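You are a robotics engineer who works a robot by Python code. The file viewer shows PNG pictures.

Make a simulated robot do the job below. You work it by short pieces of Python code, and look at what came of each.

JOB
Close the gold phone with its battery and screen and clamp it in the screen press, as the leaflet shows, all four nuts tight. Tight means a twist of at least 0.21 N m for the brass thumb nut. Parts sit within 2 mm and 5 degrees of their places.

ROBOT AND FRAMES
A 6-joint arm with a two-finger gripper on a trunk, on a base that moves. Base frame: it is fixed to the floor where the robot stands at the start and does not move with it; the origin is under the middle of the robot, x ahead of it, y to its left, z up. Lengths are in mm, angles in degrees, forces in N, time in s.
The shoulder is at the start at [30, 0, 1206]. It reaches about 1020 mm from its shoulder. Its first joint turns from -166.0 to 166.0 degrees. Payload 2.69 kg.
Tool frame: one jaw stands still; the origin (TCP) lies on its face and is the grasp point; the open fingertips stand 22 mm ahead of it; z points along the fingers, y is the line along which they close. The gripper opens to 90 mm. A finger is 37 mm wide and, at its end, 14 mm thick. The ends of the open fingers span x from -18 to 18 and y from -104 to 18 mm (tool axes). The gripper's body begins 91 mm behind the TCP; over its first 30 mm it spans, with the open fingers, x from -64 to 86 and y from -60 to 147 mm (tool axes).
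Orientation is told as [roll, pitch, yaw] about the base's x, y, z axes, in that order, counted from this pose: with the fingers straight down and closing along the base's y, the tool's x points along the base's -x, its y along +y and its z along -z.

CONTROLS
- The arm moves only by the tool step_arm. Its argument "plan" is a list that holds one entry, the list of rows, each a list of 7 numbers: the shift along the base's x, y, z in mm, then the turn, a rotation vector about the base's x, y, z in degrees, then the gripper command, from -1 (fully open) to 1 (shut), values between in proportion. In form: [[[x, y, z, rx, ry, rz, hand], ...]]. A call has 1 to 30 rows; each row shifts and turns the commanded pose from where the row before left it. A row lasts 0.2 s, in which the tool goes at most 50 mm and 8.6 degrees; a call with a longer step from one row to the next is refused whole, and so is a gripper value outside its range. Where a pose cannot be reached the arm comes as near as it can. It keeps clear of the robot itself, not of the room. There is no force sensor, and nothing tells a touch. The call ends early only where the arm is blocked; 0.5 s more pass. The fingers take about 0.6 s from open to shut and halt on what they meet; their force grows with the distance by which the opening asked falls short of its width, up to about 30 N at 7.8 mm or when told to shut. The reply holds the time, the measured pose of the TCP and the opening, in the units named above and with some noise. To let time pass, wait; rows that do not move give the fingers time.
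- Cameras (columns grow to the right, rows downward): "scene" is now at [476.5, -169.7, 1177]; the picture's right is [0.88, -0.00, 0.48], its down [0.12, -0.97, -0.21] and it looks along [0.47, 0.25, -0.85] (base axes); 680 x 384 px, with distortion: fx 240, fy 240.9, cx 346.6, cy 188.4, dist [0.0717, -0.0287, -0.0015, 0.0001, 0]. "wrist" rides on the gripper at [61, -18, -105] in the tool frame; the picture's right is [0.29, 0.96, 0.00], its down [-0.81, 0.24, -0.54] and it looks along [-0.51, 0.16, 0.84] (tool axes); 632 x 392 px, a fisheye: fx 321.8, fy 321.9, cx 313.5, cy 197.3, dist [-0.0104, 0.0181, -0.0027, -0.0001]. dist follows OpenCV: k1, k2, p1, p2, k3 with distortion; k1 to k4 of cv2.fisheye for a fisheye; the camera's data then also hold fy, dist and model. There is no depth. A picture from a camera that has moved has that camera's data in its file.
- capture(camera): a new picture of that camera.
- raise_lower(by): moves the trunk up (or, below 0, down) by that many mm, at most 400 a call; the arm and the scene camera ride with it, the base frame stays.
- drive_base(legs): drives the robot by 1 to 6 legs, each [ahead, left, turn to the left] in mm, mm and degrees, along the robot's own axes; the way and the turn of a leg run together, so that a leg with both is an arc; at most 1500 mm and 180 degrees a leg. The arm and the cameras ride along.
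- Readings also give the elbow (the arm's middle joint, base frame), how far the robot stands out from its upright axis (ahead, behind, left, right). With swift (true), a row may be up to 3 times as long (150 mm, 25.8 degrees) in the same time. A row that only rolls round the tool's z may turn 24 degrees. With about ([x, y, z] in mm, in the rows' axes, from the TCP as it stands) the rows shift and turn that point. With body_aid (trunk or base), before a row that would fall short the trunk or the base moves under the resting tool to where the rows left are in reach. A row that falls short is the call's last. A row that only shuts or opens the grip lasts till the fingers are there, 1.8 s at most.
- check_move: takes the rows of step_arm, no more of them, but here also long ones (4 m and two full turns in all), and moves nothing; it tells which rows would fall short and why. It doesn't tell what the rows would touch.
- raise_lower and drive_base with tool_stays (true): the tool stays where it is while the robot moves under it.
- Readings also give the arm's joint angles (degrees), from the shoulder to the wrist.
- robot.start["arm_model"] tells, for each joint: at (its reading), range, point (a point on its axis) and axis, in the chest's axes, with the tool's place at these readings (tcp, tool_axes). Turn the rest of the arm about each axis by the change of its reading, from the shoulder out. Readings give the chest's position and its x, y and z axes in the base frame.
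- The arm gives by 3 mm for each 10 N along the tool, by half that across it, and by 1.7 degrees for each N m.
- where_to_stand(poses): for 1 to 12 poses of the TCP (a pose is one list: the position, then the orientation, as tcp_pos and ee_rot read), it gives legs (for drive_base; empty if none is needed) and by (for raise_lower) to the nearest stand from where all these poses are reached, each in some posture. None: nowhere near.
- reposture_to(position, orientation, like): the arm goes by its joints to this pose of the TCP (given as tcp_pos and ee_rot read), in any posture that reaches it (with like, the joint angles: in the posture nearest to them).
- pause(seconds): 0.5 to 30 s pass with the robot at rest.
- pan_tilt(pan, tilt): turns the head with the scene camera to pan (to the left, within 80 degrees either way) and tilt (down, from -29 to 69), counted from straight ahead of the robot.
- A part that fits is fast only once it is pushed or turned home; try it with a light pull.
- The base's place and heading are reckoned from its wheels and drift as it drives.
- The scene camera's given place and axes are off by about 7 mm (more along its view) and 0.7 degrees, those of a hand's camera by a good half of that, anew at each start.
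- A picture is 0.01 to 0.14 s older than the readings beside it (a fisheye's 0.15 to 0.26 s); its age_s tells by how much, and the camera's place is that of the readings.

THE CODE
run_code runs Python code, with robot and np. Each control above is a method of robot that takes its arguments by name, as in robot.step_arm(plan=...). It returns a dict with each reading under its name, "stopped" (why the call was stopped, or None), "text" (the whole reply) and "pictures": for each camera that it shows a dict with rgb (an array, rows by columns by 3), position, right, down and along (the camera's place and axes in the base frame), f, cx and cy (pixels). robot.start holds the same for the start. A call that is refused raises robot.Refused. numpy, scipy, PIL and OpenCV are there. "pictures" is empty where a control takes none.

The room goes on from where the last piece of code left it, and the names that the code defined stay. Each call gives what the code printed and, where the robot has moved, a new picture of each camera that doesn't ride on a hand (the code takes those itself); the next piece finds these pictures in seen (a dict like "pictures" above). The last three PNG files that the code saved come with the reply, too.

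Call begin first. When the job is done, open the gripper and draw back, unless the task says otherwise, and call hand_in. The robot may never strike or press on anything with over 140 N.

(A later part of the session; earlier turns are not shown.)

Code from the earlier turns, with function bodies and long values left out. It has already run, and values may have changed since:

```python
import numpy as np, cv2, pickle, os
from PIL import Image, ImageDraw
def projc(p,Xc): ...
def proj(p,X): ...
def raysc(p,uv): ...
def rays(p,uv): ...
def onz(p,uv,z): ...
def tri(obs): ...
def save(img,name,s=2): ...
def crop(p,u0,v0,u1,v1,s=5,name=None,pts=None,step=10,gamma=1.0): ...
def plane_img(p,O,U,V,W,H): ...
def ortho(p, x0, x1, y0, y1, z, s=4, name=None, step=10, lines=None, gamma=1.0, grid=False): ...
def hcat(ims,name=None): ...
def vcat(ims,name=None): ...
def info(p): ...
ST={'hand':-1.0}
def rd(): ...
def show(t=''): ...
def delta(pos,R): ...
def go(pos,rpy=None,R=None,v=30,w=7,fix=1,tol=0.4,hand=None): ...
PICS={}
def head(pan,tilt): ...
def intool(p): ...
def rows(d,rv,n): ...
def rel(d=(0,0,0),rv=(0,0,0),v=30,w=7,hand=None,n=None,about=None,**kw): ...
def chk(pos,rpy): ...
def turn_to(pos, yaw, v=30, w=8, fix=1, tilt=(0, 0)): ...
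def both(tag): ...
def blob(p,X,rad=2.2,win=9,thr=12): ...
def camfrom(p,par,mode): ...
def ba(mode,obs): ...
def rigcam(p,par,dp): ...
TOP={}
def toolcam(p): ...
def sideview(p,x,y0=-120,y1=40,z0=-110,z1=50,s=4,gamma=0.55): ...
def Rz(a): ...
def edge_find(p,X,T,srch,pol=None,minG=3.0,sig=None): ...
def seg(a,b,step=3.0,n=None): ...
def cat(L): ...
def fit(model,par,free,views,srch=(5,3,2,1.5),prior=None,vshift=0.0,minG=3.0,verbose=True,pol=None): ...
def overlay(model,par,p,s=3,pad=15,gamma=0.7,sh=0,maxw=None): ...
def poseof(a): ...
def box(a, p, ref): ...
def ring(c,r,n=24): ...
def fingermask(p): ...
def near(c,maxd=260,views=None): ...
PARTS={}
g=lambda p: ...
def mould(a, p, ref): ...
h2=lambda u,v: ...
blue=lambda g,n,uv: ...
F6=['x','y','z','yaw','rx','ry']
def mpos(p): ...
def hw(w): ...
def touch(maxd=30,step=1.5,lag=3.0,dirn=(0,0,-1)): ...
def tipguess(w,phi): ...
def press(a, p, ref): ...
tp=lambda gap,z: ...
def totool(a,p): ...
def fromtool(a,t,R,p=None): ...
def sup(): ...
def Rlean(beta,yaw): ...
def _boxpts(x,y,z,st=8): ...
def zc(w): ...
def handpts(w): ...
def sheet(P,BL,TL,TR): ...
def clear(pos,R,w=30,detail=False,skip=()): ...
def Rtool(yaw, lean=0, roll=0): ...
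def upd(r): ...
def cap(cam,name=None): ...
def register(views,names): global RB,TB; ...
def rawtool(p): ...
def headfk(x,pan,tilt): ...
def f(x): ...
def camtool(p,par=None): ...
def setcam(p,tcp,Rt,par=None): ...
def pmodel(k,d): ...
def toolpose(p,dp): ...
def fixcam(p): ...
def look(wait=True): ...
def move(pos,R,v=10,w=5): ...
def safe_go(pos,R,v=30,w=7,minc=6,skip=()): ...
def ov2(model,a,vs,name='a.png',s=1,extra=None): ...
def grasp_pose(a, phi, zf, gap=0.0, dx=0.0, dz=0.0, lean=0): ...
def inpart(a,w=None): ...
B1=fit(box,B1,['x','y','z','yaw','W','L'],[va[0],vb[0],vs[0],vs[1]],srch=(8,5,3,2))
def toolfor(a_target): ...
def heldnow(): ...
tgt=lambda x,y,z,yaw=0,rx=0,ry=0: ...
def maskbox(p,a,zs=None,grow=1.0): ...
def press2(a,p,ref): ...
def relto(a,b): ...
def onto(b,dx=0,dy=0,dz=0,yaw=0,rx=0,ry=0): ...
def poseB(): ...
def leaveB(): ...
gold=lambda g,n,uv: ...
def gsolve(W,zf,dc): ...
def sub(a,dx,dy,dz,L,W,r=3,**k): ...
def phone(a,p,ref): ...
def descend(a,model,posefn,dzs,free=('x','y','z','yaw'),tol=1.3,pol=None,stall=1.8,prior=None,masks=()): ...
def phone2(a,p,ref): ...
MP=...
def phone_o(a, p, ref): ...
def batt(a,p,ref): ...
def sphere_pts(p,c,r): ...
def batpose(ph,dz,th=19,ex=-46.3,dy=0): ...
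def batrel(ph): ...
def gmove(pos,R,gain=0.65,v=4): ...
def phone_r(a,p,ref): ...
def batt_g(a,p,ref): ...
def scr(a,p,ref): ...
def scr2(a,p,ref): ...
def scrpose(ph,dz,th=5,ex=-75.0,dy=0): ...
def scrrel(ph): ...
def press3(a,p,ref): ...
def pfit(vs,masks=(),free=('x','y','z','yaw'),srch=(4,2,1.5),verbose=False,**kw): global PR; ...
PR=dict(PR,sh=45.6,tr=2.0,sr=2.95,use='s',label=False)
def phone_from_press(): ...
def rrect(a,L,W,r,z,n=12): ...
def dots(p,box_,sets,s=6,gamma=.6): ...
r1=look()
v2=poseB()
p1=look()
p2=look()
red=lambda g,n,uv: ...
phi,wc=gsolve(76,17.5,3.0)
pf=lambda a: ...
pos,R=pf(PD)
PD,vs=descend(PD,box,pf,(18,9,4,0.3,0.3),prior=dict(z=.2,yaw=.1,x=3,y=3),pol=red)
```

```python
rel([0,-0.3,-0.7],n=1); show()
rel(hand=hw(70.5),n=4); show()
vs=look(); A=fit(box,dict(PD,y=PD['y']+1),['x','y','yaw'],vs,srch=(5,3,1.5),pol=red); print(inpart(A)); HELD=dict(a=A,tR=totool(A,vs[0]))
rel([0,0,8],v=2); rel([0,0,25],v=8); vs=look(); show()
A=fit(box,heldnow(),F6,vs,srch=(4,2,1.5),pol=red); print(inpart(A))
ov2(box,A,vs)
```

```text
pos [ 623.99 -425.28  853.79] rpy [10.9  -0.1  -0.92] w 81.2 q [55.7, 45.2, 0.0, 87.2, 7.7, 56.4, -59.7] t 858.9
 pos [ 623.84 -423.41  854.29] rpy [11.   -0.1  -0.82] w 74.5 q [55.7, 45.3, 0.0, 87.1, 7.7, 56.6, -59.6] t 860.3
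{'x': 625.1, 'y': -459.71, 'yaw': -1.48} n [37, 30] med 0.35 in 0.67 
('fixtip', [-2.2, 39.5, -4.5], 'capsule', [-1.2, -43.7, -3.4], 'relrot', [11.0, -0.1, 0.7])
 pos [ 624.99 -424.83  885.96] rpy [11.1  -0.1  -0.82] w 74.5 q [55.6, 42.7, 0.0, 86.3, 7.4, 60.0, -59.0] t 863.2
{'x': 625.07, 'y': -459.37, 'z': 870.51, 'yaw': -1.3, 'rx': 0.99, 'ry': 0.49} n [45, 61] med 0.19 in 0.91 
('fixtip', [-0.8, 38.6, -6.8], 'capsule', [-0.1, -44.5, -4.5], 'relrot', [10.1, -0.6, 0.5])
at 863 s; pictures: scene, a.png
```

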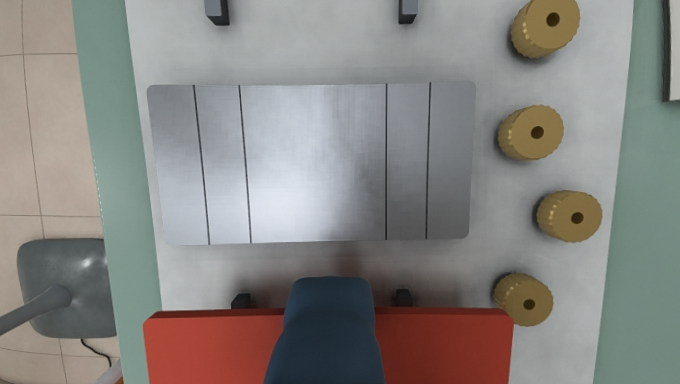

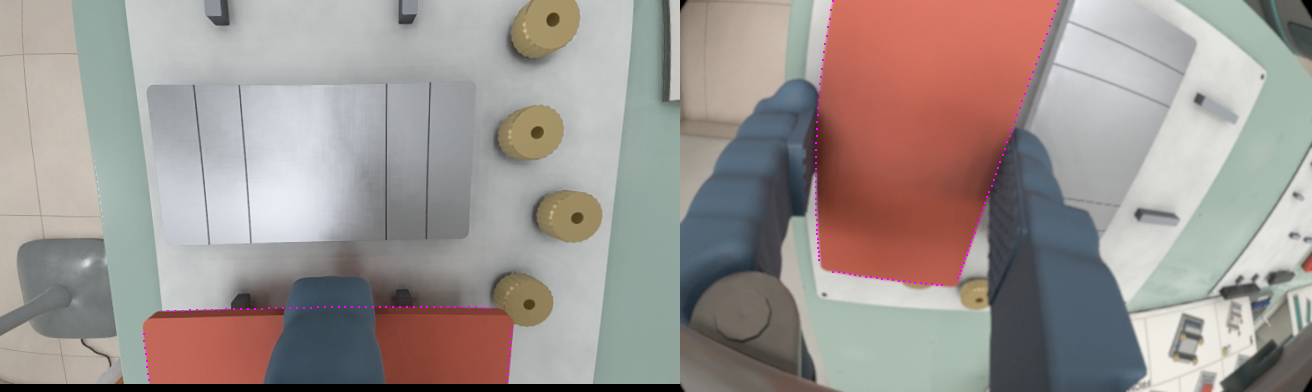

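```python
A=fit(box,dict(A,L=155.9,W=76,h=4.6),F6,vs,srch=(2,1.5),pol=red,prior=dict(rx=.5,ry=.5)); print(inpart(A))
HELD=dict(a=A,tR=totool(A,vs[0]))
rel([0,0,45],v=15)
safe_go(*toolfor(tgt(680,-100,915,0)),v=30); safe_go(*toolfor(tgt(730,195,915,0)),v=30); safe_go(*toolfor(tgt(911,195,905,0)),v=20)
def place(h0,dzs,off=(-0.35,-0.55),yaw=0.15,gain=0.7):
    for dz in dzs:
        gmove(*toolfor(onto(PR,off[0],off[1],h0+dz,yaw=yaw)),gain=gain if dz<14 else 1,v=4 if dz<14 else 8); vs=look(); Ah=heldnow()
        pfit(vs,[Ah],use='s'); d,r_=relto(Ah,PR); e_=d-[off[0],off[1],h0]; print(dz,e_,r_,ST['w'])
        if dz<6 and e_[2]-dz>1.5: print('stall'); break
    return vs
vs=place(22,(25,12,6,3,1))
hcat([overlay(press3,PR,p,s=1,pad=700) for p in vs],'a.png')
```

```text
{'x': 624.82, 'y': -459.63, 'z': 870.12, 'yaw': -1.4, 'rx': 1.78, 'ry': 0.22} n [45, 62] med 0.16 in 0.88 
('fixtip', [-0.7, 38.8, -7.0], 'capsule', [0.2, -44.3, -3.5], 'relrot', [9.3, -0.3, 0.6])
25 [-0.59  1.5  25.33] [-0.02  0.01  0.08] 74.5
12 [-0.63 -0.39 11.63] [-0.02  0.01  0.02] 74.5
6 [0.09 0.75 6.03] [-0.02  0.01 -0.02] 74.5
3 [ 0.26 -0.63  3.14] [-0.02  0.01 -0.07] 74.5
1 [0.56 0.54 0.91] [-0.02  0.01  0.41] 74.5
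at 879 s; pictures: scene, a.png
```

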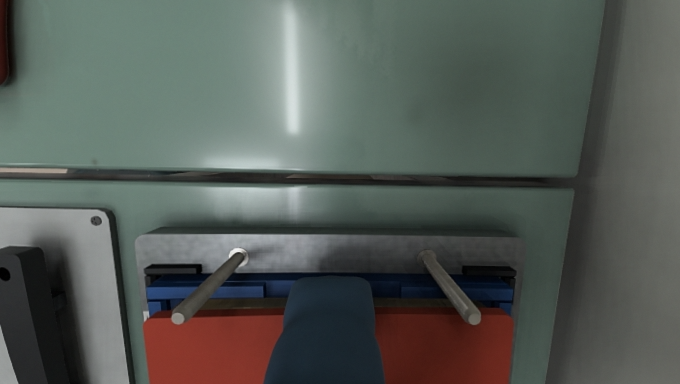

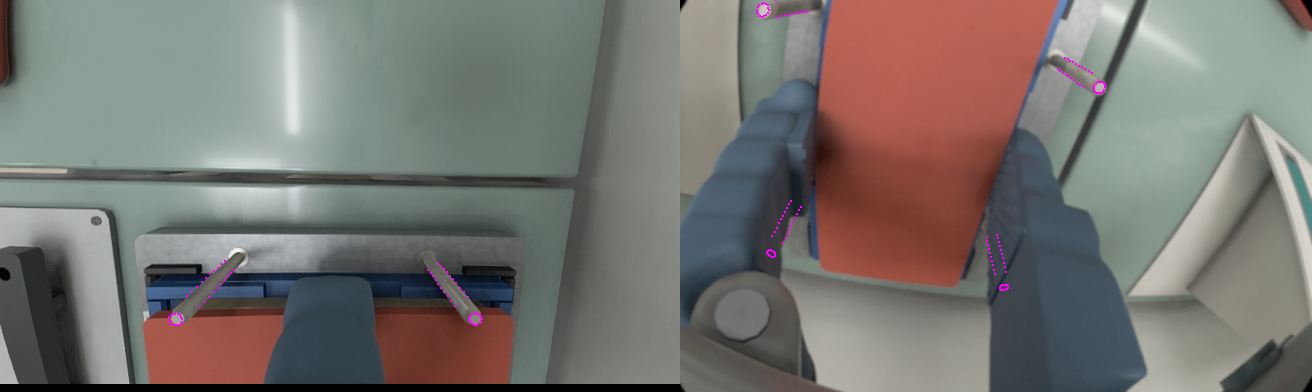

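```python
vs=place(22,(-0.3,),gain=0.6)
rel(hand=hw(81),n=4); show()
rel([0,1.5,2],n=2); rel([0,0,10],v=3); rel([0,0,50],v=12)
safe_go([905,228,935],Rtool(0)); head(0,22); v1=look()
v2=poseB()
for vv in (v2,v1):
    Pq=fit(press3,PR,['x','y','z','yaw'],vv,srch=(4,2,1.5))
    Q=fit(box,dict(A,**onto(Pq,dz=22)),['x','y','z','yaw'],vv,srch=(4,2,1.5),pol=red); print(relto(Q,Pq))
hcat([overlay(box,fit(box,Q,['x','y','z','yaw'],v2[:1],pol=red,verbose=False),v2[0],s=2,pad=60),crop(v1[0],190,130,490,300,s=2,gamma=.7)],'a.png')
```

```text
-0.3 [-0.45  0.15 -0.57] [-0.02  0.01  0.43] 74.5
 pos [910.36 231.44 870.09] rpy [ 9.2  -0.3   1.28] w 80.2 q [-13.1, 47.8, 0.0, 78.8, 11.5, 51.6, 4.7] t 881.2
{'x': 911.7, 'y': 196.1, 'z': 832.83, 'yaw': 0.07} n [141, 58] med 0.24 in 0.75 
{'x': 911.67, 'y': 195.43, 'z': 855.85, 'yaw': 1.05} n [115, 110] med 0.29 in 0.93 
(array([-0.03, -0.67, 23.03]), array([0.  , 0.  , 0.98]))
{'x': 911.71, 'y': 195.37, 'z': 832.86, 'yaw': 0.17} n [97, 95] med 0.32 in 0.83 
{'x': 911.17, 'y': 193.88, 'z': 854.38, 'yaw': 1.09} n [103, 76] med 0.22 in 0.87 
(array([-0.54, -1.48, 21.52]), array([0.  , 0.  , 0.92]))
at 894 s; pictures: scene, a.png
```

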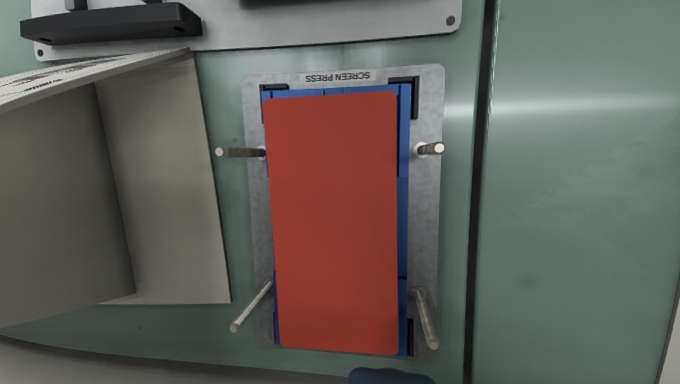

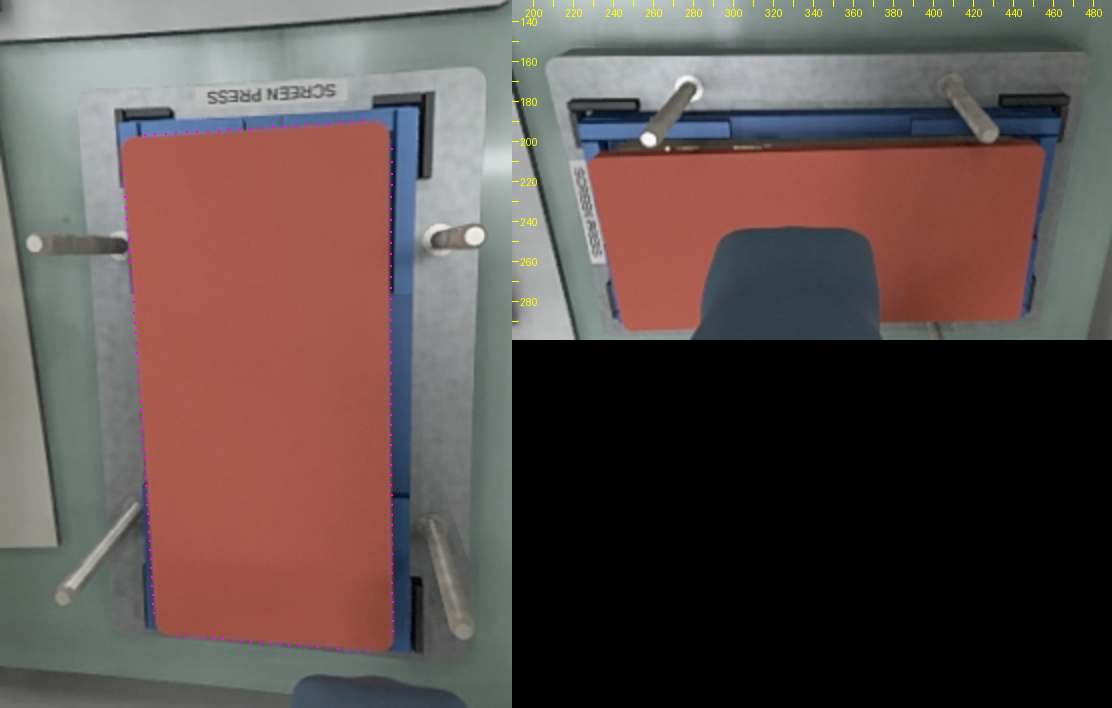

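```python
safe_go([900,238,935],Rtool(45)); safe_go([911,235,930],Rtool(0)); rel(hand=hw(81),n=4); head(0,18)
Q=dict(Q,z=855.3)
phi,wc=gsolve(76,18,2.8); pf=lambda a:grasp_pose(a,phi,18,gap=1.6)
pos,R=pf(Q); safe_go(pos+[0,0,35],R); vs=look()
Q,vs=descend(Q,box,pf,(18,9,4,0.3),prior=dict(z=.3,yaw=.1,x=3,y=3),pol=red); print(Q['z'])
rel(hand=hw(71),n=4); show()
vs=look(); A=fit(box,dict(Q,y=Q['y']+1),['x','y','yaw'],vs,srch=(6,3,1.5),pol=red); HELD=dict(a=A,tR=totool(A,vs[0]))
rel([0,0,3.5],v=2); vs=look(); A=fit(box,heldnow(),['x','y','z','yaw'],vs,srch=(5,3,1.5),pol=red); HELD=dict(a=A,tR=totool(A,vs[0])); print(inpart(A))
for p in vs: fit(box,A,['x','y','yaw'],[p],srch=(3,1.5),pol=red)
pfit(vs,[A],use='s'); print(relto(A,PR))
```

```text
18 err [ 0.66 -1.18  0.52] fixtip [0.7, 39.2, 14.6] capsule [0.2, -50.9, 16.9] relrot [11.1, 0.0, -0.3] 81.0
9 err [ 0.74 -0.92 -0.56] fixtip [0.7, 39.5, 4.5] capsule [1.0, -50.7, 6.8] relrot [11.1, 0.1, 0.2] 81.0
4 err [0.29 0.95 1.28] fixtip [0.2, 41.1, 1.3] capsule [0.4, -49.0, 4.6] relrot [10.5, 0.3, 0.2] 81.0
0.3 err [ 0.14 -0.1  -1.22] fixtip [0.2, 40.3, -4.8] capsule [-0.2, -49.9, -2.4] relrot [11.0, -0.2, -0.3] 81.0
855.1345052644679
 pos [909.14 231.47 872.79] rpy [11.   -0.1   0.98] w 73.8 q [-12.5, 47.5, 0.0, 79.3, 13.9, 51.5, 3.0] t 907.3
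{'x': 909.73, 'y': 197.06, 'yaw': 1.48} n [32, 60] med 0.25 in 0.89 
{'x': 910.12, 'y': 196.67, 'z': 857.75, 'yaw': 1.13} n [41, 60] med 0.35 in 0.82 
('fixtip', [-0.5, 38.5, -4.1], 'capsule', [-0.9, -44.0, -3.2], 'relrot', [11.0, -0.1, -0.2])
{'x': 910.32, 'y': 196.64, 'yaw': 1.12} n [41] med 0.20 in 0.76 
{'x': 909.74, 'y': 196.73, 'yaw': 1.21} n [61] med 0.20 in 0.85 
(array([-1.17,  1.05, 23.88]), array([ 0.3 , -0.  ,  0.89]))
at 909 s; pictures: scene
```

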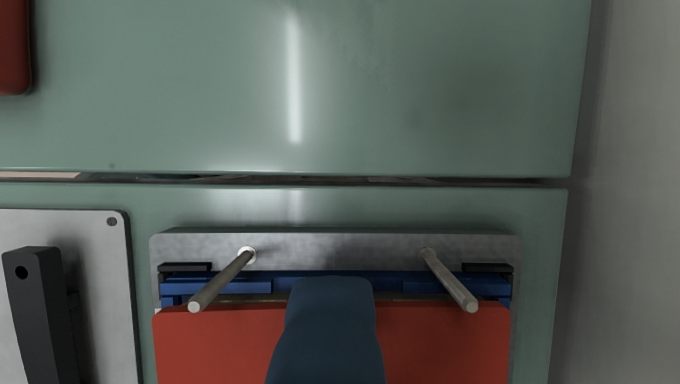

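```python
vs=place(22,(2,1.5,0),off=(-0.3,-0.4),yaw=0.05,gain=0.7)
rel(hand=hw(81),n=4); show(); r1=look()
Pq=fit(press3,PR,['x','y','z','yaw'],r1,srch=(4,2,1.5)); Q=fit(box,dict(A,**onto(Pq,dz=22)),['x','y','z','yaw'],r1,srch=(4,2,1.5),pol=red,prior=dict(z=.3)); print(relto(Q,Pq))
rel([0,1.5,2],n=2); rel([0,0,10],v=3); rel([0,0,50],v=12)
safe_go([905,228,935],Rtool(0)); head(0,22); v1=look()
v2=poseB()
for vv in (v2,v1):
    Pq=fit(press3,PR,['x','y','z','yaw'],vv,srch=(4,2,1.5))
    Q=fit(box,dict(A,**onto(Pq,dz=22.2)),['x','y','z','yaw'],vv,srch=(4,2,1.5),pol=red,prior=dict(z=.2)); print(relto(Q,Pq))
```

```text
2 [-0.11  0.17  2.81] [-0.1   0.1   0.38] 73.8
1.5 [-0.13  1.06  0.77] [-0.1   0.1   0.36] 73.8
0 [-1.28  0.25 -0.28] [-0.   -0.1  -0.22] 73.8
 pos [909.88 228.98 874.29] rpy [11.   -0.2   0.08] w 80.9 q [-12.4, 47.2, 0.0, 79.6, 13.8, 51.3, 3.7] t 912.8
{'x': 911.24, 'y': 195.53, 'z': 833.27, 'yaw': 0.43} n [65, 51] med 0.30 in 0.78 
{'x': 909.52, 'y': 194.71, 'z': 855.26, 'yaw': 0.22} n [32, 82] med 0.39 in 0.75 
(array([-1.73, -0.81, 21.99]), array([ 0.  ,  0.  , -0.21]))
{'x': 911.45, 'y': 196.04, 'z': 833.11, 'yaw': 0.1} n [136, 58] med 0.25 in 0.80 
{'x': 910.78, 'y': 195.37, 'z': 856.08, 'yaw': 0.31} n [115, 109] med 0.30 in 0.91 
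(array([-0.68, -0.68, 22.97]), array([0. , 0. , 0.2]))
{'x': 911.21, 'y': 195.58, 'z': 833.2, 'yaw': 0.19} n [100, 98] med 0.24 in 0.86 
{'x': 910.23, 'y': 193.95, 'z': 854.77, 'yaw': 0.21} n [103, 88] med 0.19 in 0.83 
(array([-0.98, -1.63, 21.57]), array([0.  , 0.  , 0.02]))
at 926 s; pictures: scene
```

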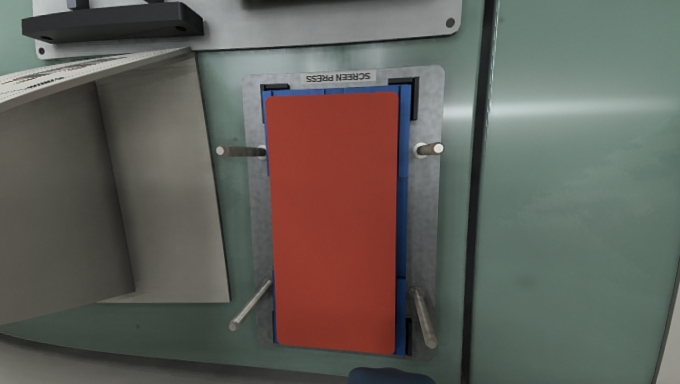

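```python
def settle(h0,dz,off,yaw=0.05,tol=0.4,n=10,gain=0.55,ztol=0.9):
    for i in range(n):
        vs=look(); Ah=heldnow(); pfit(vs,[Ah],use='s'); d,r_=relto(Ah,PR); e_=d-[off[0],off[1],h0+dz]; print(i,e_,r_)
        if max(abs(e_[:2]))<tol and abs(e_[2])<ztol and abs(r_[2]-yaw)<0.4: break
        gmove(*toolfor(onto(PR,off[0],off[1],h0+dz,yaw=yaw)),gain=gain)
    return vs
safe_go([900,238,935],Rtool(45)); safe_go([911,235,930],Rtool(0)); rel(hand=hw(81),n=4); head(0,18)
Q=dict(Q,z=855.2,y=194.4)
pos,R=pf(Q); safe_go(pos+[0,0,35],R); vs=look()
Q,vs=descend(Q,box,pf,(18,9,4,0.3),prior=dict(z=.3,yaw=.1,x=3,y=3),pol=red)
rel(hand=hw(71.5),n=4); show()
vs=look(); A=fit(box,dict(Q,y=Q['y']+1),['x','y','yaw'],vs,srch=(6,3,1.5),pol=red); HELD=dict(a=A,tR=totool(A,vs[0]))
rel([0,0,3.0],v=2); vs=look(); A=fit(box,heldnow(),['x','y','z','yaw'],vs,srch=(5,3,1.5),pol=red); HELD=dict(a=A,tR=totool(A,vs[0])); print(inpart(A))
vs=settle(22,0.9,(-0.1,0.3))
```

```text
18 err [-0.56 -0.01 -0.33] fixtip [-0.7, 40.3, 13.7] capsule [-0.7, -50.1, 16.4] relrot [10.9, 0.3, -0.0] 81.3
9 err [-0.2  -0.61  0.09] fixtip [-0.2, 39.7, 5.1] capsule [-0.4, -50.8, 8.0] relrot [10.8, 0.0, -0.1] 81.3
4 err [0.12 0.48 0.49] fixtip [0.1, 41.0, 0.6] capsule [-0.1, -49.5, 2.5] relrot [11.4, 0.1, -0.1] 81.3
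0.3 err [ 0.25  0.11 -0.15] fixtip [0.2, 40.4, -3.8] capsule [0.1, -50.0, -0.9] relrot [10.8, 0.1, -0.1] 81.3
 pos [909.89 231.12 872.89] rpy [10.8   0.2   0.68] w 74.1 q [-12.6, 47.6, 0.0, 78.8, 13.5, 52.1, 3.7] t 939.6
{'x': 910.19, 'y': 196.95, 'yaw': 0.25} n [42, 61] med 0.46 in 0.69 
{'x': 909.92, 'y': 197.03, 'z': 858.07, 'yaw': 0.25} n [41, 61] med 0.32 in 0.72 
('fixtip', [-0.0, 38.5, -3.8], 'capsule', [0.6, -44.3, -2.6], 'relrot', [10.8, 0.2, 0.4])
0 [-1.23  1.48  0.77] [ 0.    0.   -0.18]
1 [-1.15  0.09  0.2 ] [ 0.    0.   -0.19]
2 [-0.07 -0.18 -0.25] [ 0.    0.   -0.18]
at 943 s; pictures: scene
```

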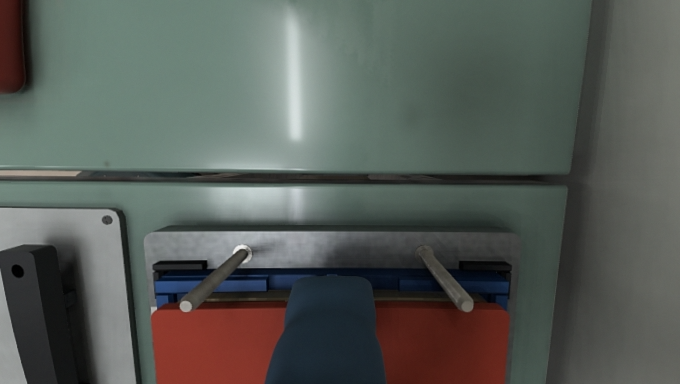

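```python
rel(hand=hw(81),n=4); r1=look()
Pq=fit(press3,PR,['x','y','z','yaw'],r1,srch=(4,2,1.5)); Q=fit(box,dict(A,**onto(Pq,dz=22)),['x','y','z','yaw'],r1,srch=(4,2,1.5),pol=red,prior=dict(z=.3)); print(relto(Q,Pq))
rel([0,1.5,2],n=2); rel([0,0,10],v=3); rel([0,0,50],v=12)
safe_go([905,228,935],Rtool(0)); head(0,22); v1=look()
v2=poseB(); PADV=v2
for vv in (v2,v1):
    Pq=fit(press3,PR,['x','y','z','yaw'],vv,srch=(4,2,1.5),verbose=False)
    Q=fit(box,dict(A,**onto(Pq,dz=22.2)),['x','y','z','yaw'],vv,srch=(4,2,1.5),pol=red,prior=dict(z=.1),verbose=False); print(relto(Q,Pq))
leaveB(); safe_go([680,-200,930],Rtool(0)); head(0,14)
safe_go([620,-340,890],Rtool(0)); p1=look()
def plate(a,p,ref):
    c,R=poseof(a); out=[]
    if 'b' in a.get('use','bl'): out.append(box(a,p,ref))
    if 'l' in a.get('use','bl'):
        for x in (-a['l1'],-a['l0'],a['l0'],a['l1']):
            X,T=seg([x,-36,0],[x,36,0],n=12); out.append((X@R.T+c,T@R.T))
    return cat(out)
PL=dict(x=617.7,y=-360.3,z=839.8,yaw=0,rx=0,ry=0,L=164,W=82,h=8,r=7,l0=37,l1=59,use='b')
PL=fit(plate,PL,['x','y','z','yaw','L','W','h'],[p1[0],p2[0],TOP['plate'][0],PICS['sc2'],PICS['sc4'],TOP['pad'][0],p1[1]],vshift=.3,srch=(3,2,1.5),verbose=2)
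ov2(plate,dict(PL,use='bl'),p1)
```

```text
{'x': 911.38, 'y': 195.79, 'z': 832.48, 'yaw': 0.14} n [72, 60] med 0.38 in 0.70 
{'x': 911.32, 'y': 195.02, 'z': 854.59, 'yaw': 0.04} n [35, 86] med 0.27 in 0.76 
(array([-0.06, -0.78, 22.1 ]), array([ 0. ,  0. , -0.1]))
(array([ 1.01, -0.38, 22.96]), array([0.  , 0.  , 0.14]))
(array([ 0.57, -1.26, 21.67]), array([ 0.  ,  0.  , -0.06]))
{'x': 617.77, 'y': -360.35, 'z': 840.06, 'yaw': -0.09, 'L': 163.25, 'W': 81.05, 'h': 9.18} n [102, 53, 126, 129, 124, 77, 36] med 0.12 in 0.98 shift [[0.3, 0.0, 0.5], [0.1, -0.0, -0.1], [0.0, -0.1, 0.3], [-0.1, 0.3, 0.9], [-0.1, -0.1, -0.0], [-0.0, 0.4, -0.0], [0.0, 0.4, 1.8]]
at 967 s; pictures: scene, a.png
```

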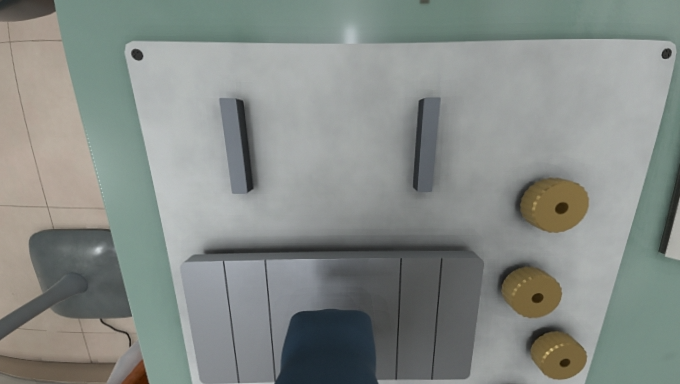

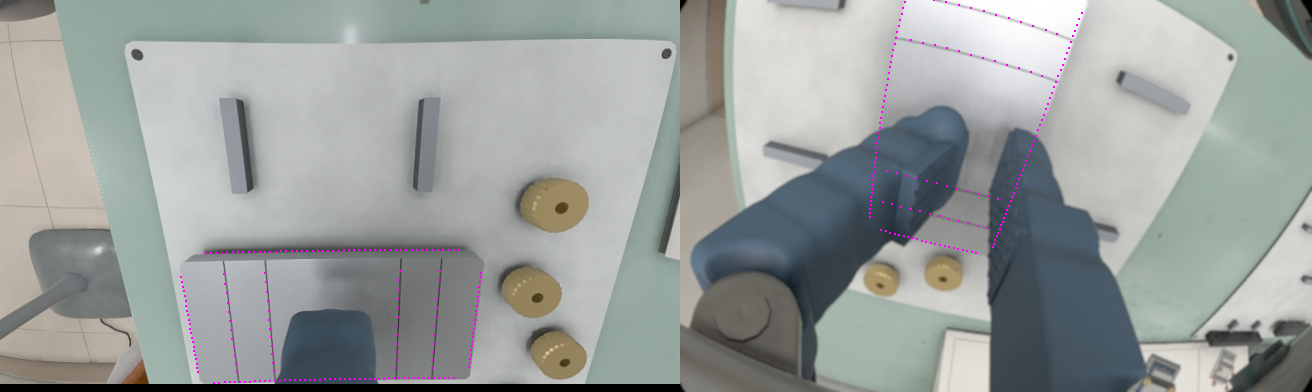

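```python
p=PADV[0]
Pq=fit(press3,dict(PR,use='sb',top=True),F6,[p],srch=(3,2,1.5),prior=dict(rx=.3,ry=.3))
Q=fit(box,dict(A,**onto(Pq,dz=22.2,rx=Pq['rx'],ry=Pq['ry']),top=True),['x','y','z','yaw'],[p],srch=(4,2,1.5),pol=red); print(relto(Q,Pq))
Q2=fit(box,dict(Q,z=Pq['z']+22.2),['x','y','L','W','yaw'],[p],srch=(3,2,1.5),pol=red); print(relto(Q2,Pq))
Q3=fit(box,dict(Q,z=Pq['z']+22.2),['x','y','L','W','yaw'],[p],srch=(3,2,1.5)); print(relto(Q3,Pq))
Mq=fit(mould,dict(MP,use='o',**onto(Pq,dz=8.8,rx=Pq['rx'],ry=Pq['ry'])),['x','y'],[maskbox(p,Q,grow=-1.5)],srch=(3,2,1.5),pol=blue); print(relto(Mq,Pq))
c=poseof(Pq)[0]
I=ortho(p,int(c[0])-100,int(c[0])+100,int(c[1])-70,int(c[1])+70,c[2]+22.2,s=5,gamma=.7,lines=[rrect(onto(Pq,dz=22.2),156,76,4,0)[:,:2]])
I.save('a.png')
```

```text
{'x': 911.07, 'y': 195.47, 'z': 832.32, 'yaw': 0.19, 'rx': -0.07, 'ry': -0.17} n [217] med 0.17 in 0.92 
{'x': 911.43, 'y': 195.05, 'z': 854.96, 'yaw': 0.16} n [127] med 0.20 in 0.83 
(array([ 0.43, -0.45, 22.63]), array([-0.  ,  0.  , -0.03]))
{'x': 911.24, 'y': 194.99, 'yaw': 0.21, 'L': 155.63, 'W': 76.4} n [127] med 0.17 in 1.00 
(array([ 0.23, -0.51, 22.2 ]), array([ 0.  , -0.  ,  0.01]))
{'x': 911.38, 'y': 194.78, 'yaw': 0.22, 'L': 155.64, 'W': 75.78} n [127] med 0.12 in 1.00 
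(array([ 0.38, -0.72, 22.2 ]), array([ 0.  , -0.  ,  0.03]))
{'x': 910.93, 'y': 195.64} n [66] med 0.47 in 0.59 
(array([-0.11,  0.15,  8.8 ]), array([0., 0., 0.]))
at 967 s; pictures: a.png
```

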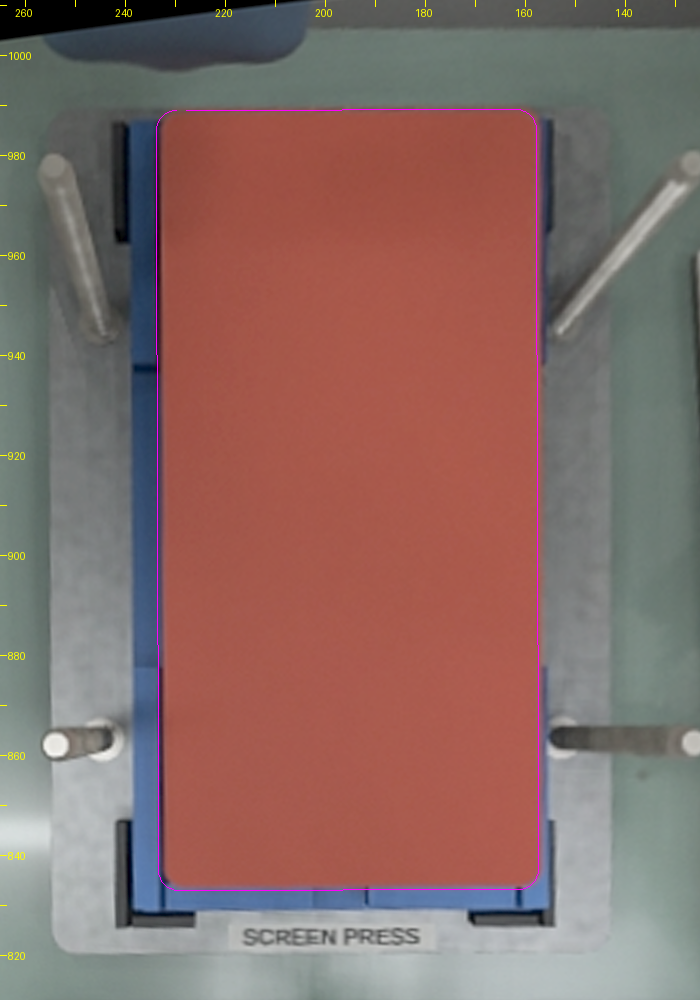

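```python
PL=dict(PL,use='b',L=163.4,W=81.3,h=8.5,z=840.0)
phi,wc=gsolve(81.3,15,4.5); print(phi,wc)
pf=lambda a:grasp_pose(a,phi,15,gap=2.0)
rel([0,0,12]); rel(hand=hw(wc+6.5),n=4); head(0,18)
pos,R=pf(PL); safe_go(pos+[0,0,40],R); vs=look()
PL,vs=descend(PL,plate,pf,(20,11,5,0.3),prior=dict(z=.2,yaw=.1,x=3,y=3)); print(PL['z'])
ov2(plate,PL,vs)
```

```text
10.979599646132526 80.54074136784536
20 err [-0.5  -1.14 -0.35] fixtip [-0.5, 42.9, 12.8] capsule [-0.0, -53.8, 17.0] relrot [11.1, -0.1, 0.3] 87.1
11 err [ 0.52 -0.27 -0.63] fixtip [0.5, 43.5, 3.5] capsule [0.2, -53.1, 8.6] relrot [10.5, 0.0, -0.2] 87.1
5 err [0.6  0.77 0.34] fixtip [0.5, 44.9, -1.5] capsule [0.9, -51.8, 2.3] relrot [11.3, 0.2, 0.2] 87.1
0.3 err [ 0.34  0.26 -0.47] fixtip [0.3, 44.2, -7.1] capsule [-0.1, -52.5, -2.4] relrot [10.8, 0.2, -0.3] 87.1
841.0361067800441
at 976 s; pictures: scene, a.png
```

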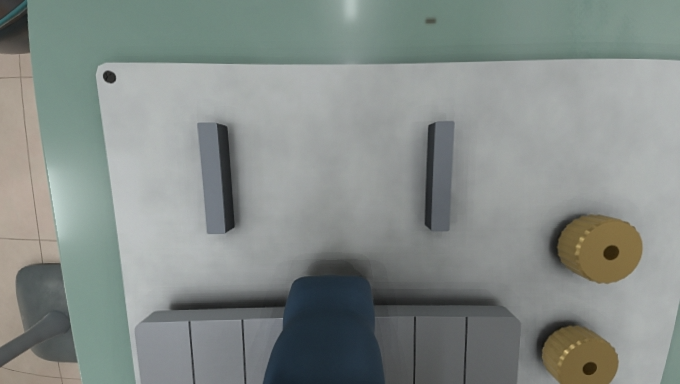

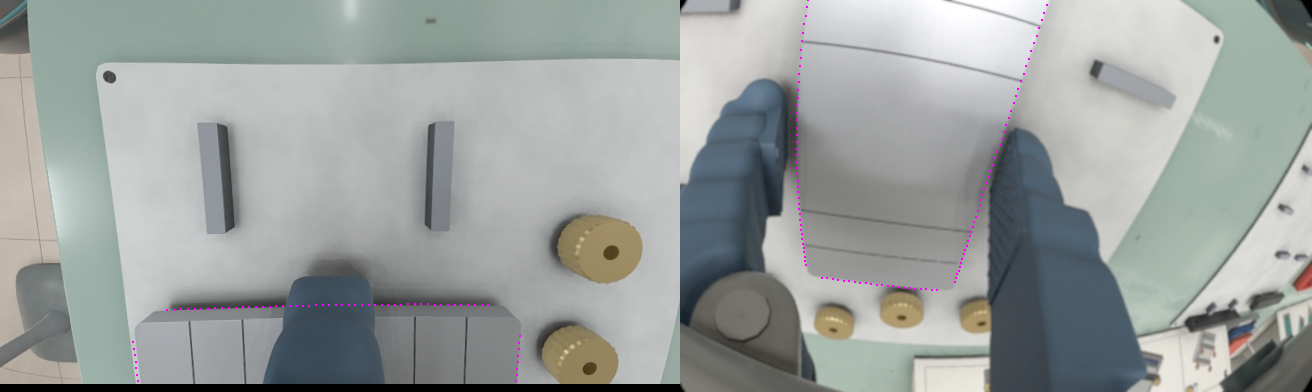

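```python
def platepol(g,n,uv):
    G=np.linalg.norm(g,axis=2)/1.732
    G[-48:]=np.gradient(g[-48:].mean(2),axis=1)*6
    return G
PLl=fit(plate,dict(PL,use='bl',z=840),['x','y','z','yaw','l0','l1'],[p1[0],TOP['plate'][0],PICS['sc2'],TOP['pad'][0],p1[1]],vshift=.3,srch=(3,2,1.5),pol=platepol)
rel([0,-1.0,-1.3],n=1); show()
rel(hand=hw(76),n=3); rel(hand=hw(70),n=3); show()
vs=look(); A=fit(plate,dict(PLl,y=PL['y']+1),['x','y','z','yaw'],vs,srch=(5,3,1.5),pol=platepol); print(inpart(A)); HELD=dict(a=A,tR=totool(A,vs[0]))
rel([0,0,10],v=2); vs=look(); A=fit(plate,heldnow(),F6,vs,srch=(4,2,1.5),pol=platepol); print(inpart(A)); show()
ov2(plate,A,vs)
```

```text
{'x': 617.67, 'y': -360.06, 'z': 840.48, 'yaw': -0.05, 'l0': 36.88, 'l1': 58.8} n [148, 174, 176, 109, 58] med 0.10 in 0.98 
 pos [ 616.57 -320.89  853.79] rpy [10.8   0.2  -0.42] w 87.1 q [49.8, 36.2, 0.0, 105.6, 9.5, 46.8, -56.5] t 976.8
 pos [ 616.2  -320.71  854.19] rpy [10.7   0.1  -0.32] w 81.0 q [49.8, 36.1, 0.0, 105.8, 9.6, 46.5, -56.6] t 978.7
{'x': 616.85, 'y': -358.77, 'z': 840.51, 'yaw': -0.14} n [60, 98] med 0.33 in 0.82 
('fixtip', [-0.2, 42.3, -8.0], 'capsule', [-0.4, -47.8, -5.1], 'relrot', [10.7, 0.1, -0.2])
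{'x': 617.94, 'y': -359.18, 'z': 850.55, 'yaw': -0.06, 'rx': 0.83, 'ry': 0.03} n [57, 97] med 0.20 in 0.88 
('fixtip', [-0.2, 42.2, -8.3], 'capsule', [-0.6, -47.9, -4.5], 'relrot', [10.2, -0.0, -0.3])
 pos [ 617.79 -321.05  864.48] rpy [11.    0.   -0.32] w 81.0 q [49.9, 35.1, 0.0, 105.5, 9.6, 48.0, -56.6] t 980.7
at 981 s; pictures: scene, a.png
```

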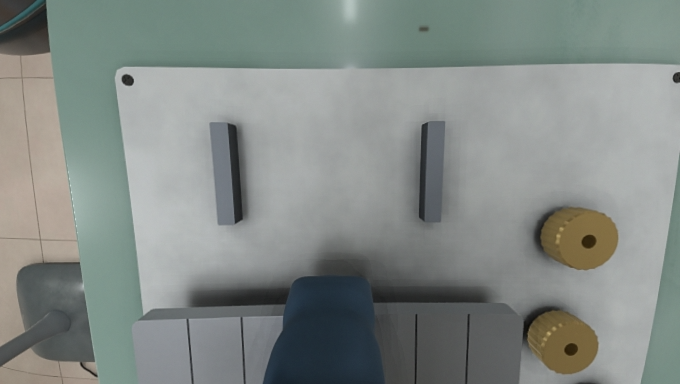

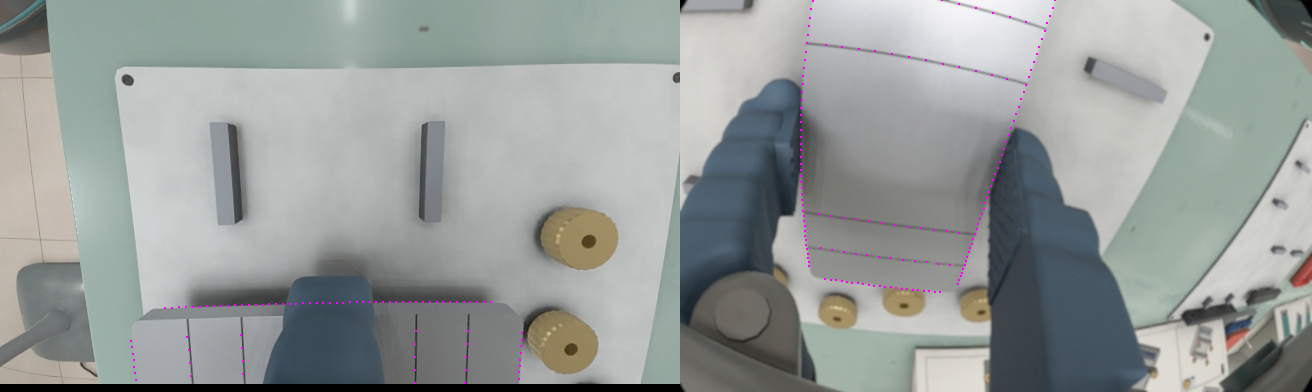

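```python
HELD=dict(a=A,tR=totool(A,vs[0]))
rel([0,0,65],v=15); vs=look(); A=fit(plate,heldnow(),F6,vs,srch=(3,2,1.5),pol=platepol,prior=dict(rx=.5)); print(inpart(A)); HELD=dict(a=A,tR=totool(A,vs[0]))
safe_go(*toolfor(tgt(680,-100,918,0)),v=25); safe_go(*toolfor(tgt(730,195,918,0)),v=25); safe_go(*toolfor(tgt(911,195,910,0)),v=20)
vs=place(30.3,(25,12,6,3),off=(-0.1,0.1),yaw=0.05)
A=fit(plate,heldnow(),F6,vs,srch=(3,2,1.5),pol=platepol,prior=dict(rx=.5)); print(inpart(A))
vs=settle(30.3,0.8,(-0.1,0.1))
hcat([overlay(press3,PR,p,s=1,pad=700) for p in vs],'a.png')
```

```text
{'x': 617.44, 'y': -359.02, 'z': 915.44, 'yaw': -0.06, 'rx': 0.81, 'ry': 0.05} n [58, 97] med 0.24 in 0.85 
('fixtip', [-0.2, 42.3, -8.3], 'capsule', [-0.6, -47.8, -4.6], 'relrot', [10.2, -0.1, -0.2])
25 [-0.25 -0.82 26.73] [0.22 0.26 0.4 ] 81.0
12 [-0.73  1.49 12.76] [-0.29 -0.14  0.33] 81.0
6 [-0.54 -0.69  4.78] [-0.09 -0.04  0.01] 81.0
3 [-0.43 -0.84  3.43] [-0.09 -0.04  0.  ] 81.0
{'x': 910.8, 'y': 195.35, 'z': 866.56, 'yaw': 0.26, 'rx': -0.15, 'ry': -0.05} n [55, 100] med 0.21 in 0.86 
('fixtip', [-0.2, 42.1, -8.3], 'capsule', [-0.6, -47.9, -4.6], 'relrot', [10.2, -0.1, -0.3])
0 [-0.51 -0.8   2.74] [-0.09 -0.04 -0.01]
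1 [-0.37 -0.91 -0.33] [-0.09 -0.04 -0.02]
2 [-0.35  0.03  0.3 ] [ 0.12  0.06 -0.02]
at 998 s; pictures: scene, a.png
```

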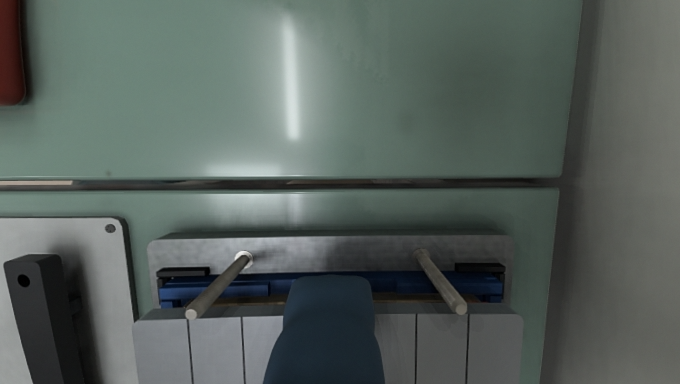

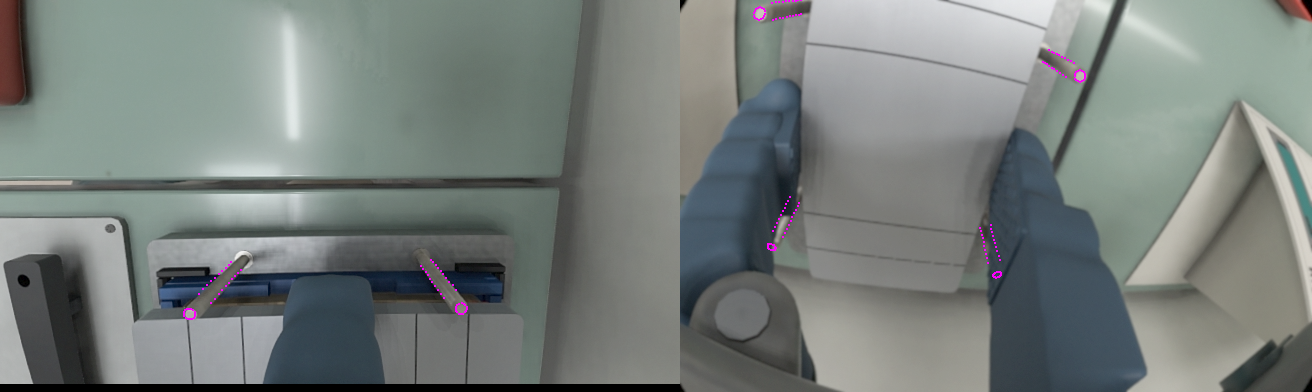

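```python
import inspect,glob
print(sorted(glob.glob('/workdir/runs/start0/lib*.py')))
show()
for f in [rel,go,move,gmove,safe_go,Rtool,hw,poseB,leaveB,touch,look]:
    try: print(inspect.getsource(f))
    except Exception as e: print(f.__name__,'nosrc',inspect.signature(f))
```

```text
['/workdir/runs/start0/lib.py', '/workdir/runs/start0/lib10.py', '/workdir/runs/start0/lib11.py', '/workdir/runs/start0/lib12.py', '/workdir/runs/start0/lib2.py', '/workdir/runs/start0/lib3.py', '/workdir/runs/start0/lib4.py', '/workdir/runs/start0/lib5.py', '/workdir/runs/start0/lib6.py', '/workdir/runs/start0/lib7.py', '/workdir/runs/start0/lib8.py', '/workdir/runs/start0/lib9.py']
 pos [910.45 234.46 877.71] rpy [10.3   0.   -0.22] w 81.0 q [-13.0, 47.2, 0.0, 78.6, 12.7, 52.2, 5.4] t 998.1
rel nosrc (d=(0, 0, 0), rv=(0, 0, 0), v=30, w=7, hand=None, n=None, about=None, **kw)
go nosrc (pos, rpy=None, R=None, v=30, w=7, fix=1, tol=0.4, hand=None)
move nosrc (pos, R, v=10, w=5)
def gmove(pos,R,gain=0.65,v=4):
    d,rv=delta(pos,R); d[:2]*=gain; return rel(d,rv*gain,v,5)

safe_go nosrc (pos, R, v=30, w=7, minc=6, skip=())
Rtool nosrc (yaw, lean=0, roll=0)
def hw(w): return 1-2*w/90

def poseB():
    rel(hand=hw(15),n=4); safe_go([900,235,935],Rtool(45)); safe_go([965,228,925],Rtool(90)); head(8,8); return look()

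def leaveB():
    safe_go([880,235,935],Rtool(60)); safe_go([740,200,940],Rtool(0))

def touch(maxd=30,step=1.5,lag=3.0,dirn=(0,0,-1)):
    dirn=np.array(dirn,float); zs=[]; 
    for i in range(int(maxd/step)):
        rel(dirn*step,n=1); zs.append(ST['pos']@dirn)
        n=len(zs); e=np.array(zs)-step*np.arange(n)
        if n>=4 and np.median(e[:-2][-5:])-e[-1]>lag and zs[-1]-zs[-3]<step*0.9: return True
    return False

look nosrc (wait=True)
at 998 s; pictures: none, as the robot has not moved
```

```python
rel([0,0,-0.8],n=2); show()
rel(hand=hw(87.5),n=4); show()
rel([0,1.5,2],n=2); rel([0,0,10],v=3); rel([0,0,50],v=12); show()
safe_go([905,228,935],Rtool(0))
vs0=look()
vs=poseB()
hcat([Image.fromarray(p['rgb']) for p in vs0],'a.png')
hcat([Image.fromarray(p['rgb']) for p in vs],'b.png')
print({k:v for k,v in HELD['a'].items() if k!='_sh'})
print({k:v for k,v in PR.items() if k!='_sh'})
```

```text
pos [910.31 234.3  877.59] rpy [10.3   0.   -0.22] w 81.0 q [-13.0, 47.3, 0.0, 78.6, 12.7, 52.2, 5.4] t 998.6
 pos [910.9  233.67 876.39] rpy [10.2   0.   -0.12] w 87.9 q [-13.0, 47.4, 0.0, 78.5, 12.6, 52.2, 5.4] t 999.8
 pos [911.97 237.54 939.29] rpy [10.2   0.   -0.12] w 87.9 q [-13.2, 43.3, 0.0, 75.9, 11.6, 58.7, 7.4] t 1002.9
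{'x': np.float64(617.4358834755823), 'y': np.float64(-359.02181215084755), 'z': np.float64(915.4400622176003), 'yaw': np.float64(-0.0646781212458776), 'rx': np.float64(0.8149938895947466), 'ry': np.float64(0.05453442825087132), 'L': 163.4, 'W': 81.3, 'h': 8.5, 'r': 7, 'l0': np.float64(36.88267449668125), 'l1': np.float64(58.80044217966533), 'use': 'bl'}
{'x': np.float64(911.1029981694653), 'y': np.float64(195.94494256954317), 'z': np.float64(832.8972428031906), 'yaw': np.float64(0.050899278620919815), 'L': np.float64(196.37643636764844), 'W': np.float64(130.22423308866067), 'h': 12.5, 'sx': 48, 'sy': 53, 'sr': 2.95, 'Li': np.float64(174.3665823788878), 'Wi': np.float64(91.98682585732975), 'lt': np.float64(3.435519824476006), 'lh': np.float64(5.125453332291872), 'use': 's', 'rx': 0, 'ry': 0, 'lx0': np.float64(-97.68888515550702), 'lx1': np.float64(-91.02183674403346), 'lw': np.float64(24.153492697613622), 'top': False, 'label': False, 'sh': 45.6, 'tr': 2.0, 'studs': (0, 1, 2, 3)}
at 1011 s; pictures: scene, a.png, b.png
```

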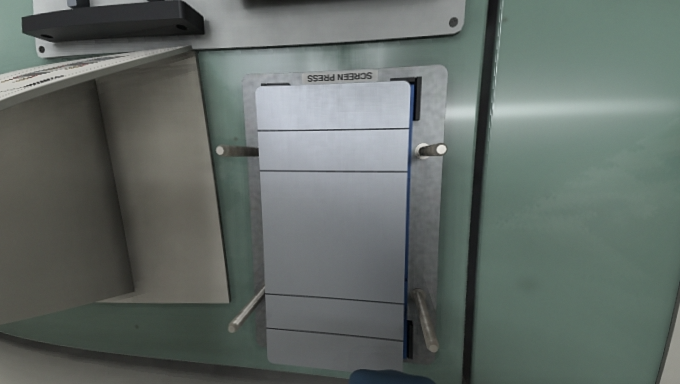

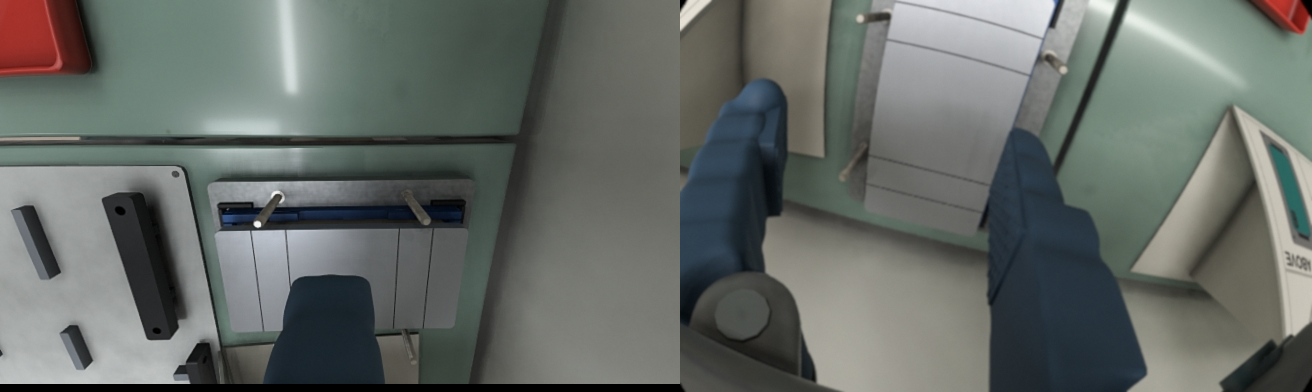

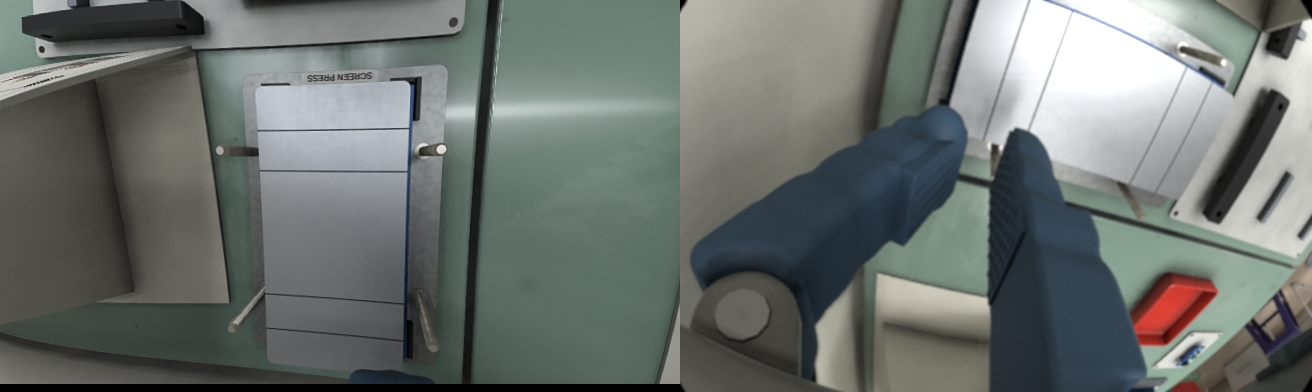

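```python
PL=dict(HELD['a'],x=911,y=196,z=863.2,rx=0,ry=0,yaw=0)
for V in ([vs[0]],[vs0[0]]):
    P1=fit(press3,dict(PR,use='sb',top=True),['x','y','z','yaw'],[maskbox(p,PL) for p in V],srch=(4,2,1.5),prior=dict(z=.7))
    a=fit(plate,dict(PL,z=P1['z']+30.3,top=True),['x','y','z','yaw'],V,pol=platepol,srch=(5,3,2,1.5),prior=dict(z=.3))
    print(relto(a,P1))
    if V[0] is vs[0]: PLa=a; P1a=P1
hcat([overlay(plate,PLa,vs[0],s=2.5),overlay(press3,P1a,vs[0],s=2.5)],'a.png')
print({k:{kk:(round(float(x),1) if isinstance(x,(int,float)) else x) for kk,x in v.items() if kk!='_sh'} for k,v in PARTS.items() if 'bar' in k}); print(B1)
```

```text
{'x': 911.52, 'y': 195.48, 'z': 832.36, 'yaw': 0.19} n [197] med 0.19 in 0.87 
{'x': 911.17, 'y': 195.31, 'z': 862.49, 'yaw': 0.09} n [178] med 0.21 in 0.94 
(array([-0.35, -0.16, 30.13]), array([ 0. ,  0. , -0.1]))
{'x': 911.61, 'y': 195.25, 'z': 832.96, 'yaw': 0.1} n [100] med 0.18 in 0.95 
{'x': 911.45, 'y': 195.67, 'z': 862.72, 'yaw': -0.0} n [148] med 0.12 in 0.93 
(array([-0.16,  0.43, 29.76]), array([ 0. ,  0. , -0.1]))
{'bar1': {'x': 779.0, 'y': 39.9, 'z': 843.3, 'yaw': 89.4, 'rx': 0.0, 'ry': 0.0, 'L': 123.0, 'W': 9.7, 'h': 20.0, 'r': 4.0}, 'bar2': {'x': 758.3, 'y': 189.7, 'z': 842.1, 'yaw': 90.0, 'L': 125.2, 'W': 19.3, 'h': 10.4, 'r': 3.0, 'rx': 0.8, 'ry': 0.0}}
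{'x': np.float64(778.9704990870785), 'y': np.float64(39.91507803251431), 'z': np.float64(843.2586448857969), 'yaw': np.float64(89.43146565334048), 'rx': 0, 'ry': 0, 'L': np.float64(122.9544017519863), 'W': np.float64(9.67025295401082), 'h': 20, 'r': 4, '_sh': array([[0., 0., 0.],
       [0., 0., 0.],
       [0., 0., 0.],
       [0., 0., 0.]])}
at 1011 s; pictures: a.png
```

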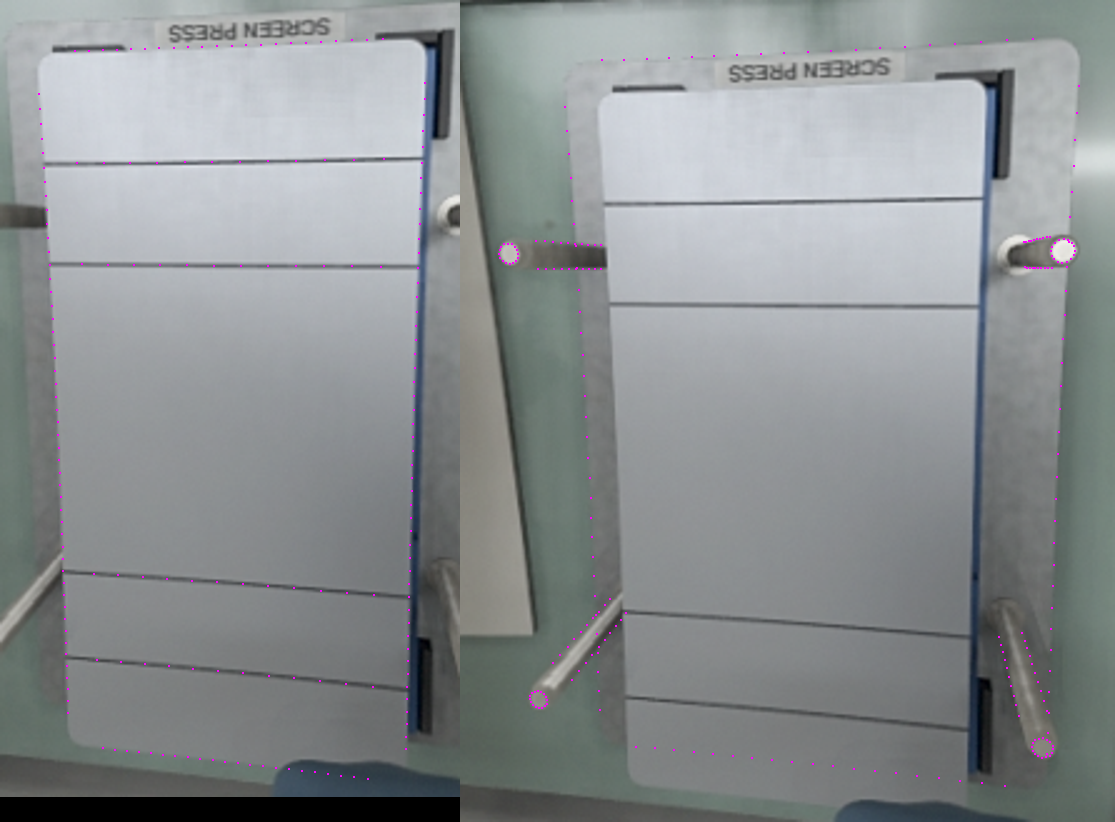

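```python
PARTS['plate']=PLa; PR=dict(P1a,use='s',top=False)
safe_go([880,235,935],Rtool(75)); safe_go([760,215,935],Rtool(90))
rel(hand=hw(34),n=3); head(0,18)
phi,wg=gsolve(19.5,10,4); print(phi,wg)
B2=dict(PARTS['bar2'])
pos,R=grasp_pose(B2,phi,10,gap=2); print(pos,clear(pos,R,34))
safe_go(pos+[0,0,45],R)
vs=look()
hcat([Image.fromarray(p['rgb']) for p in vs],'a.png')
vcat([overlay(box,B2,p,s=3,gamma=0.5) for p in vs],'b.png')
```

```text
11.142633972918567 19.77346049208565
[748.73 189.69 852.01] (np.float64(37.4), ('cam', 'leaf'))
at 1016 s; pictures: scene, a.png, b.png
```

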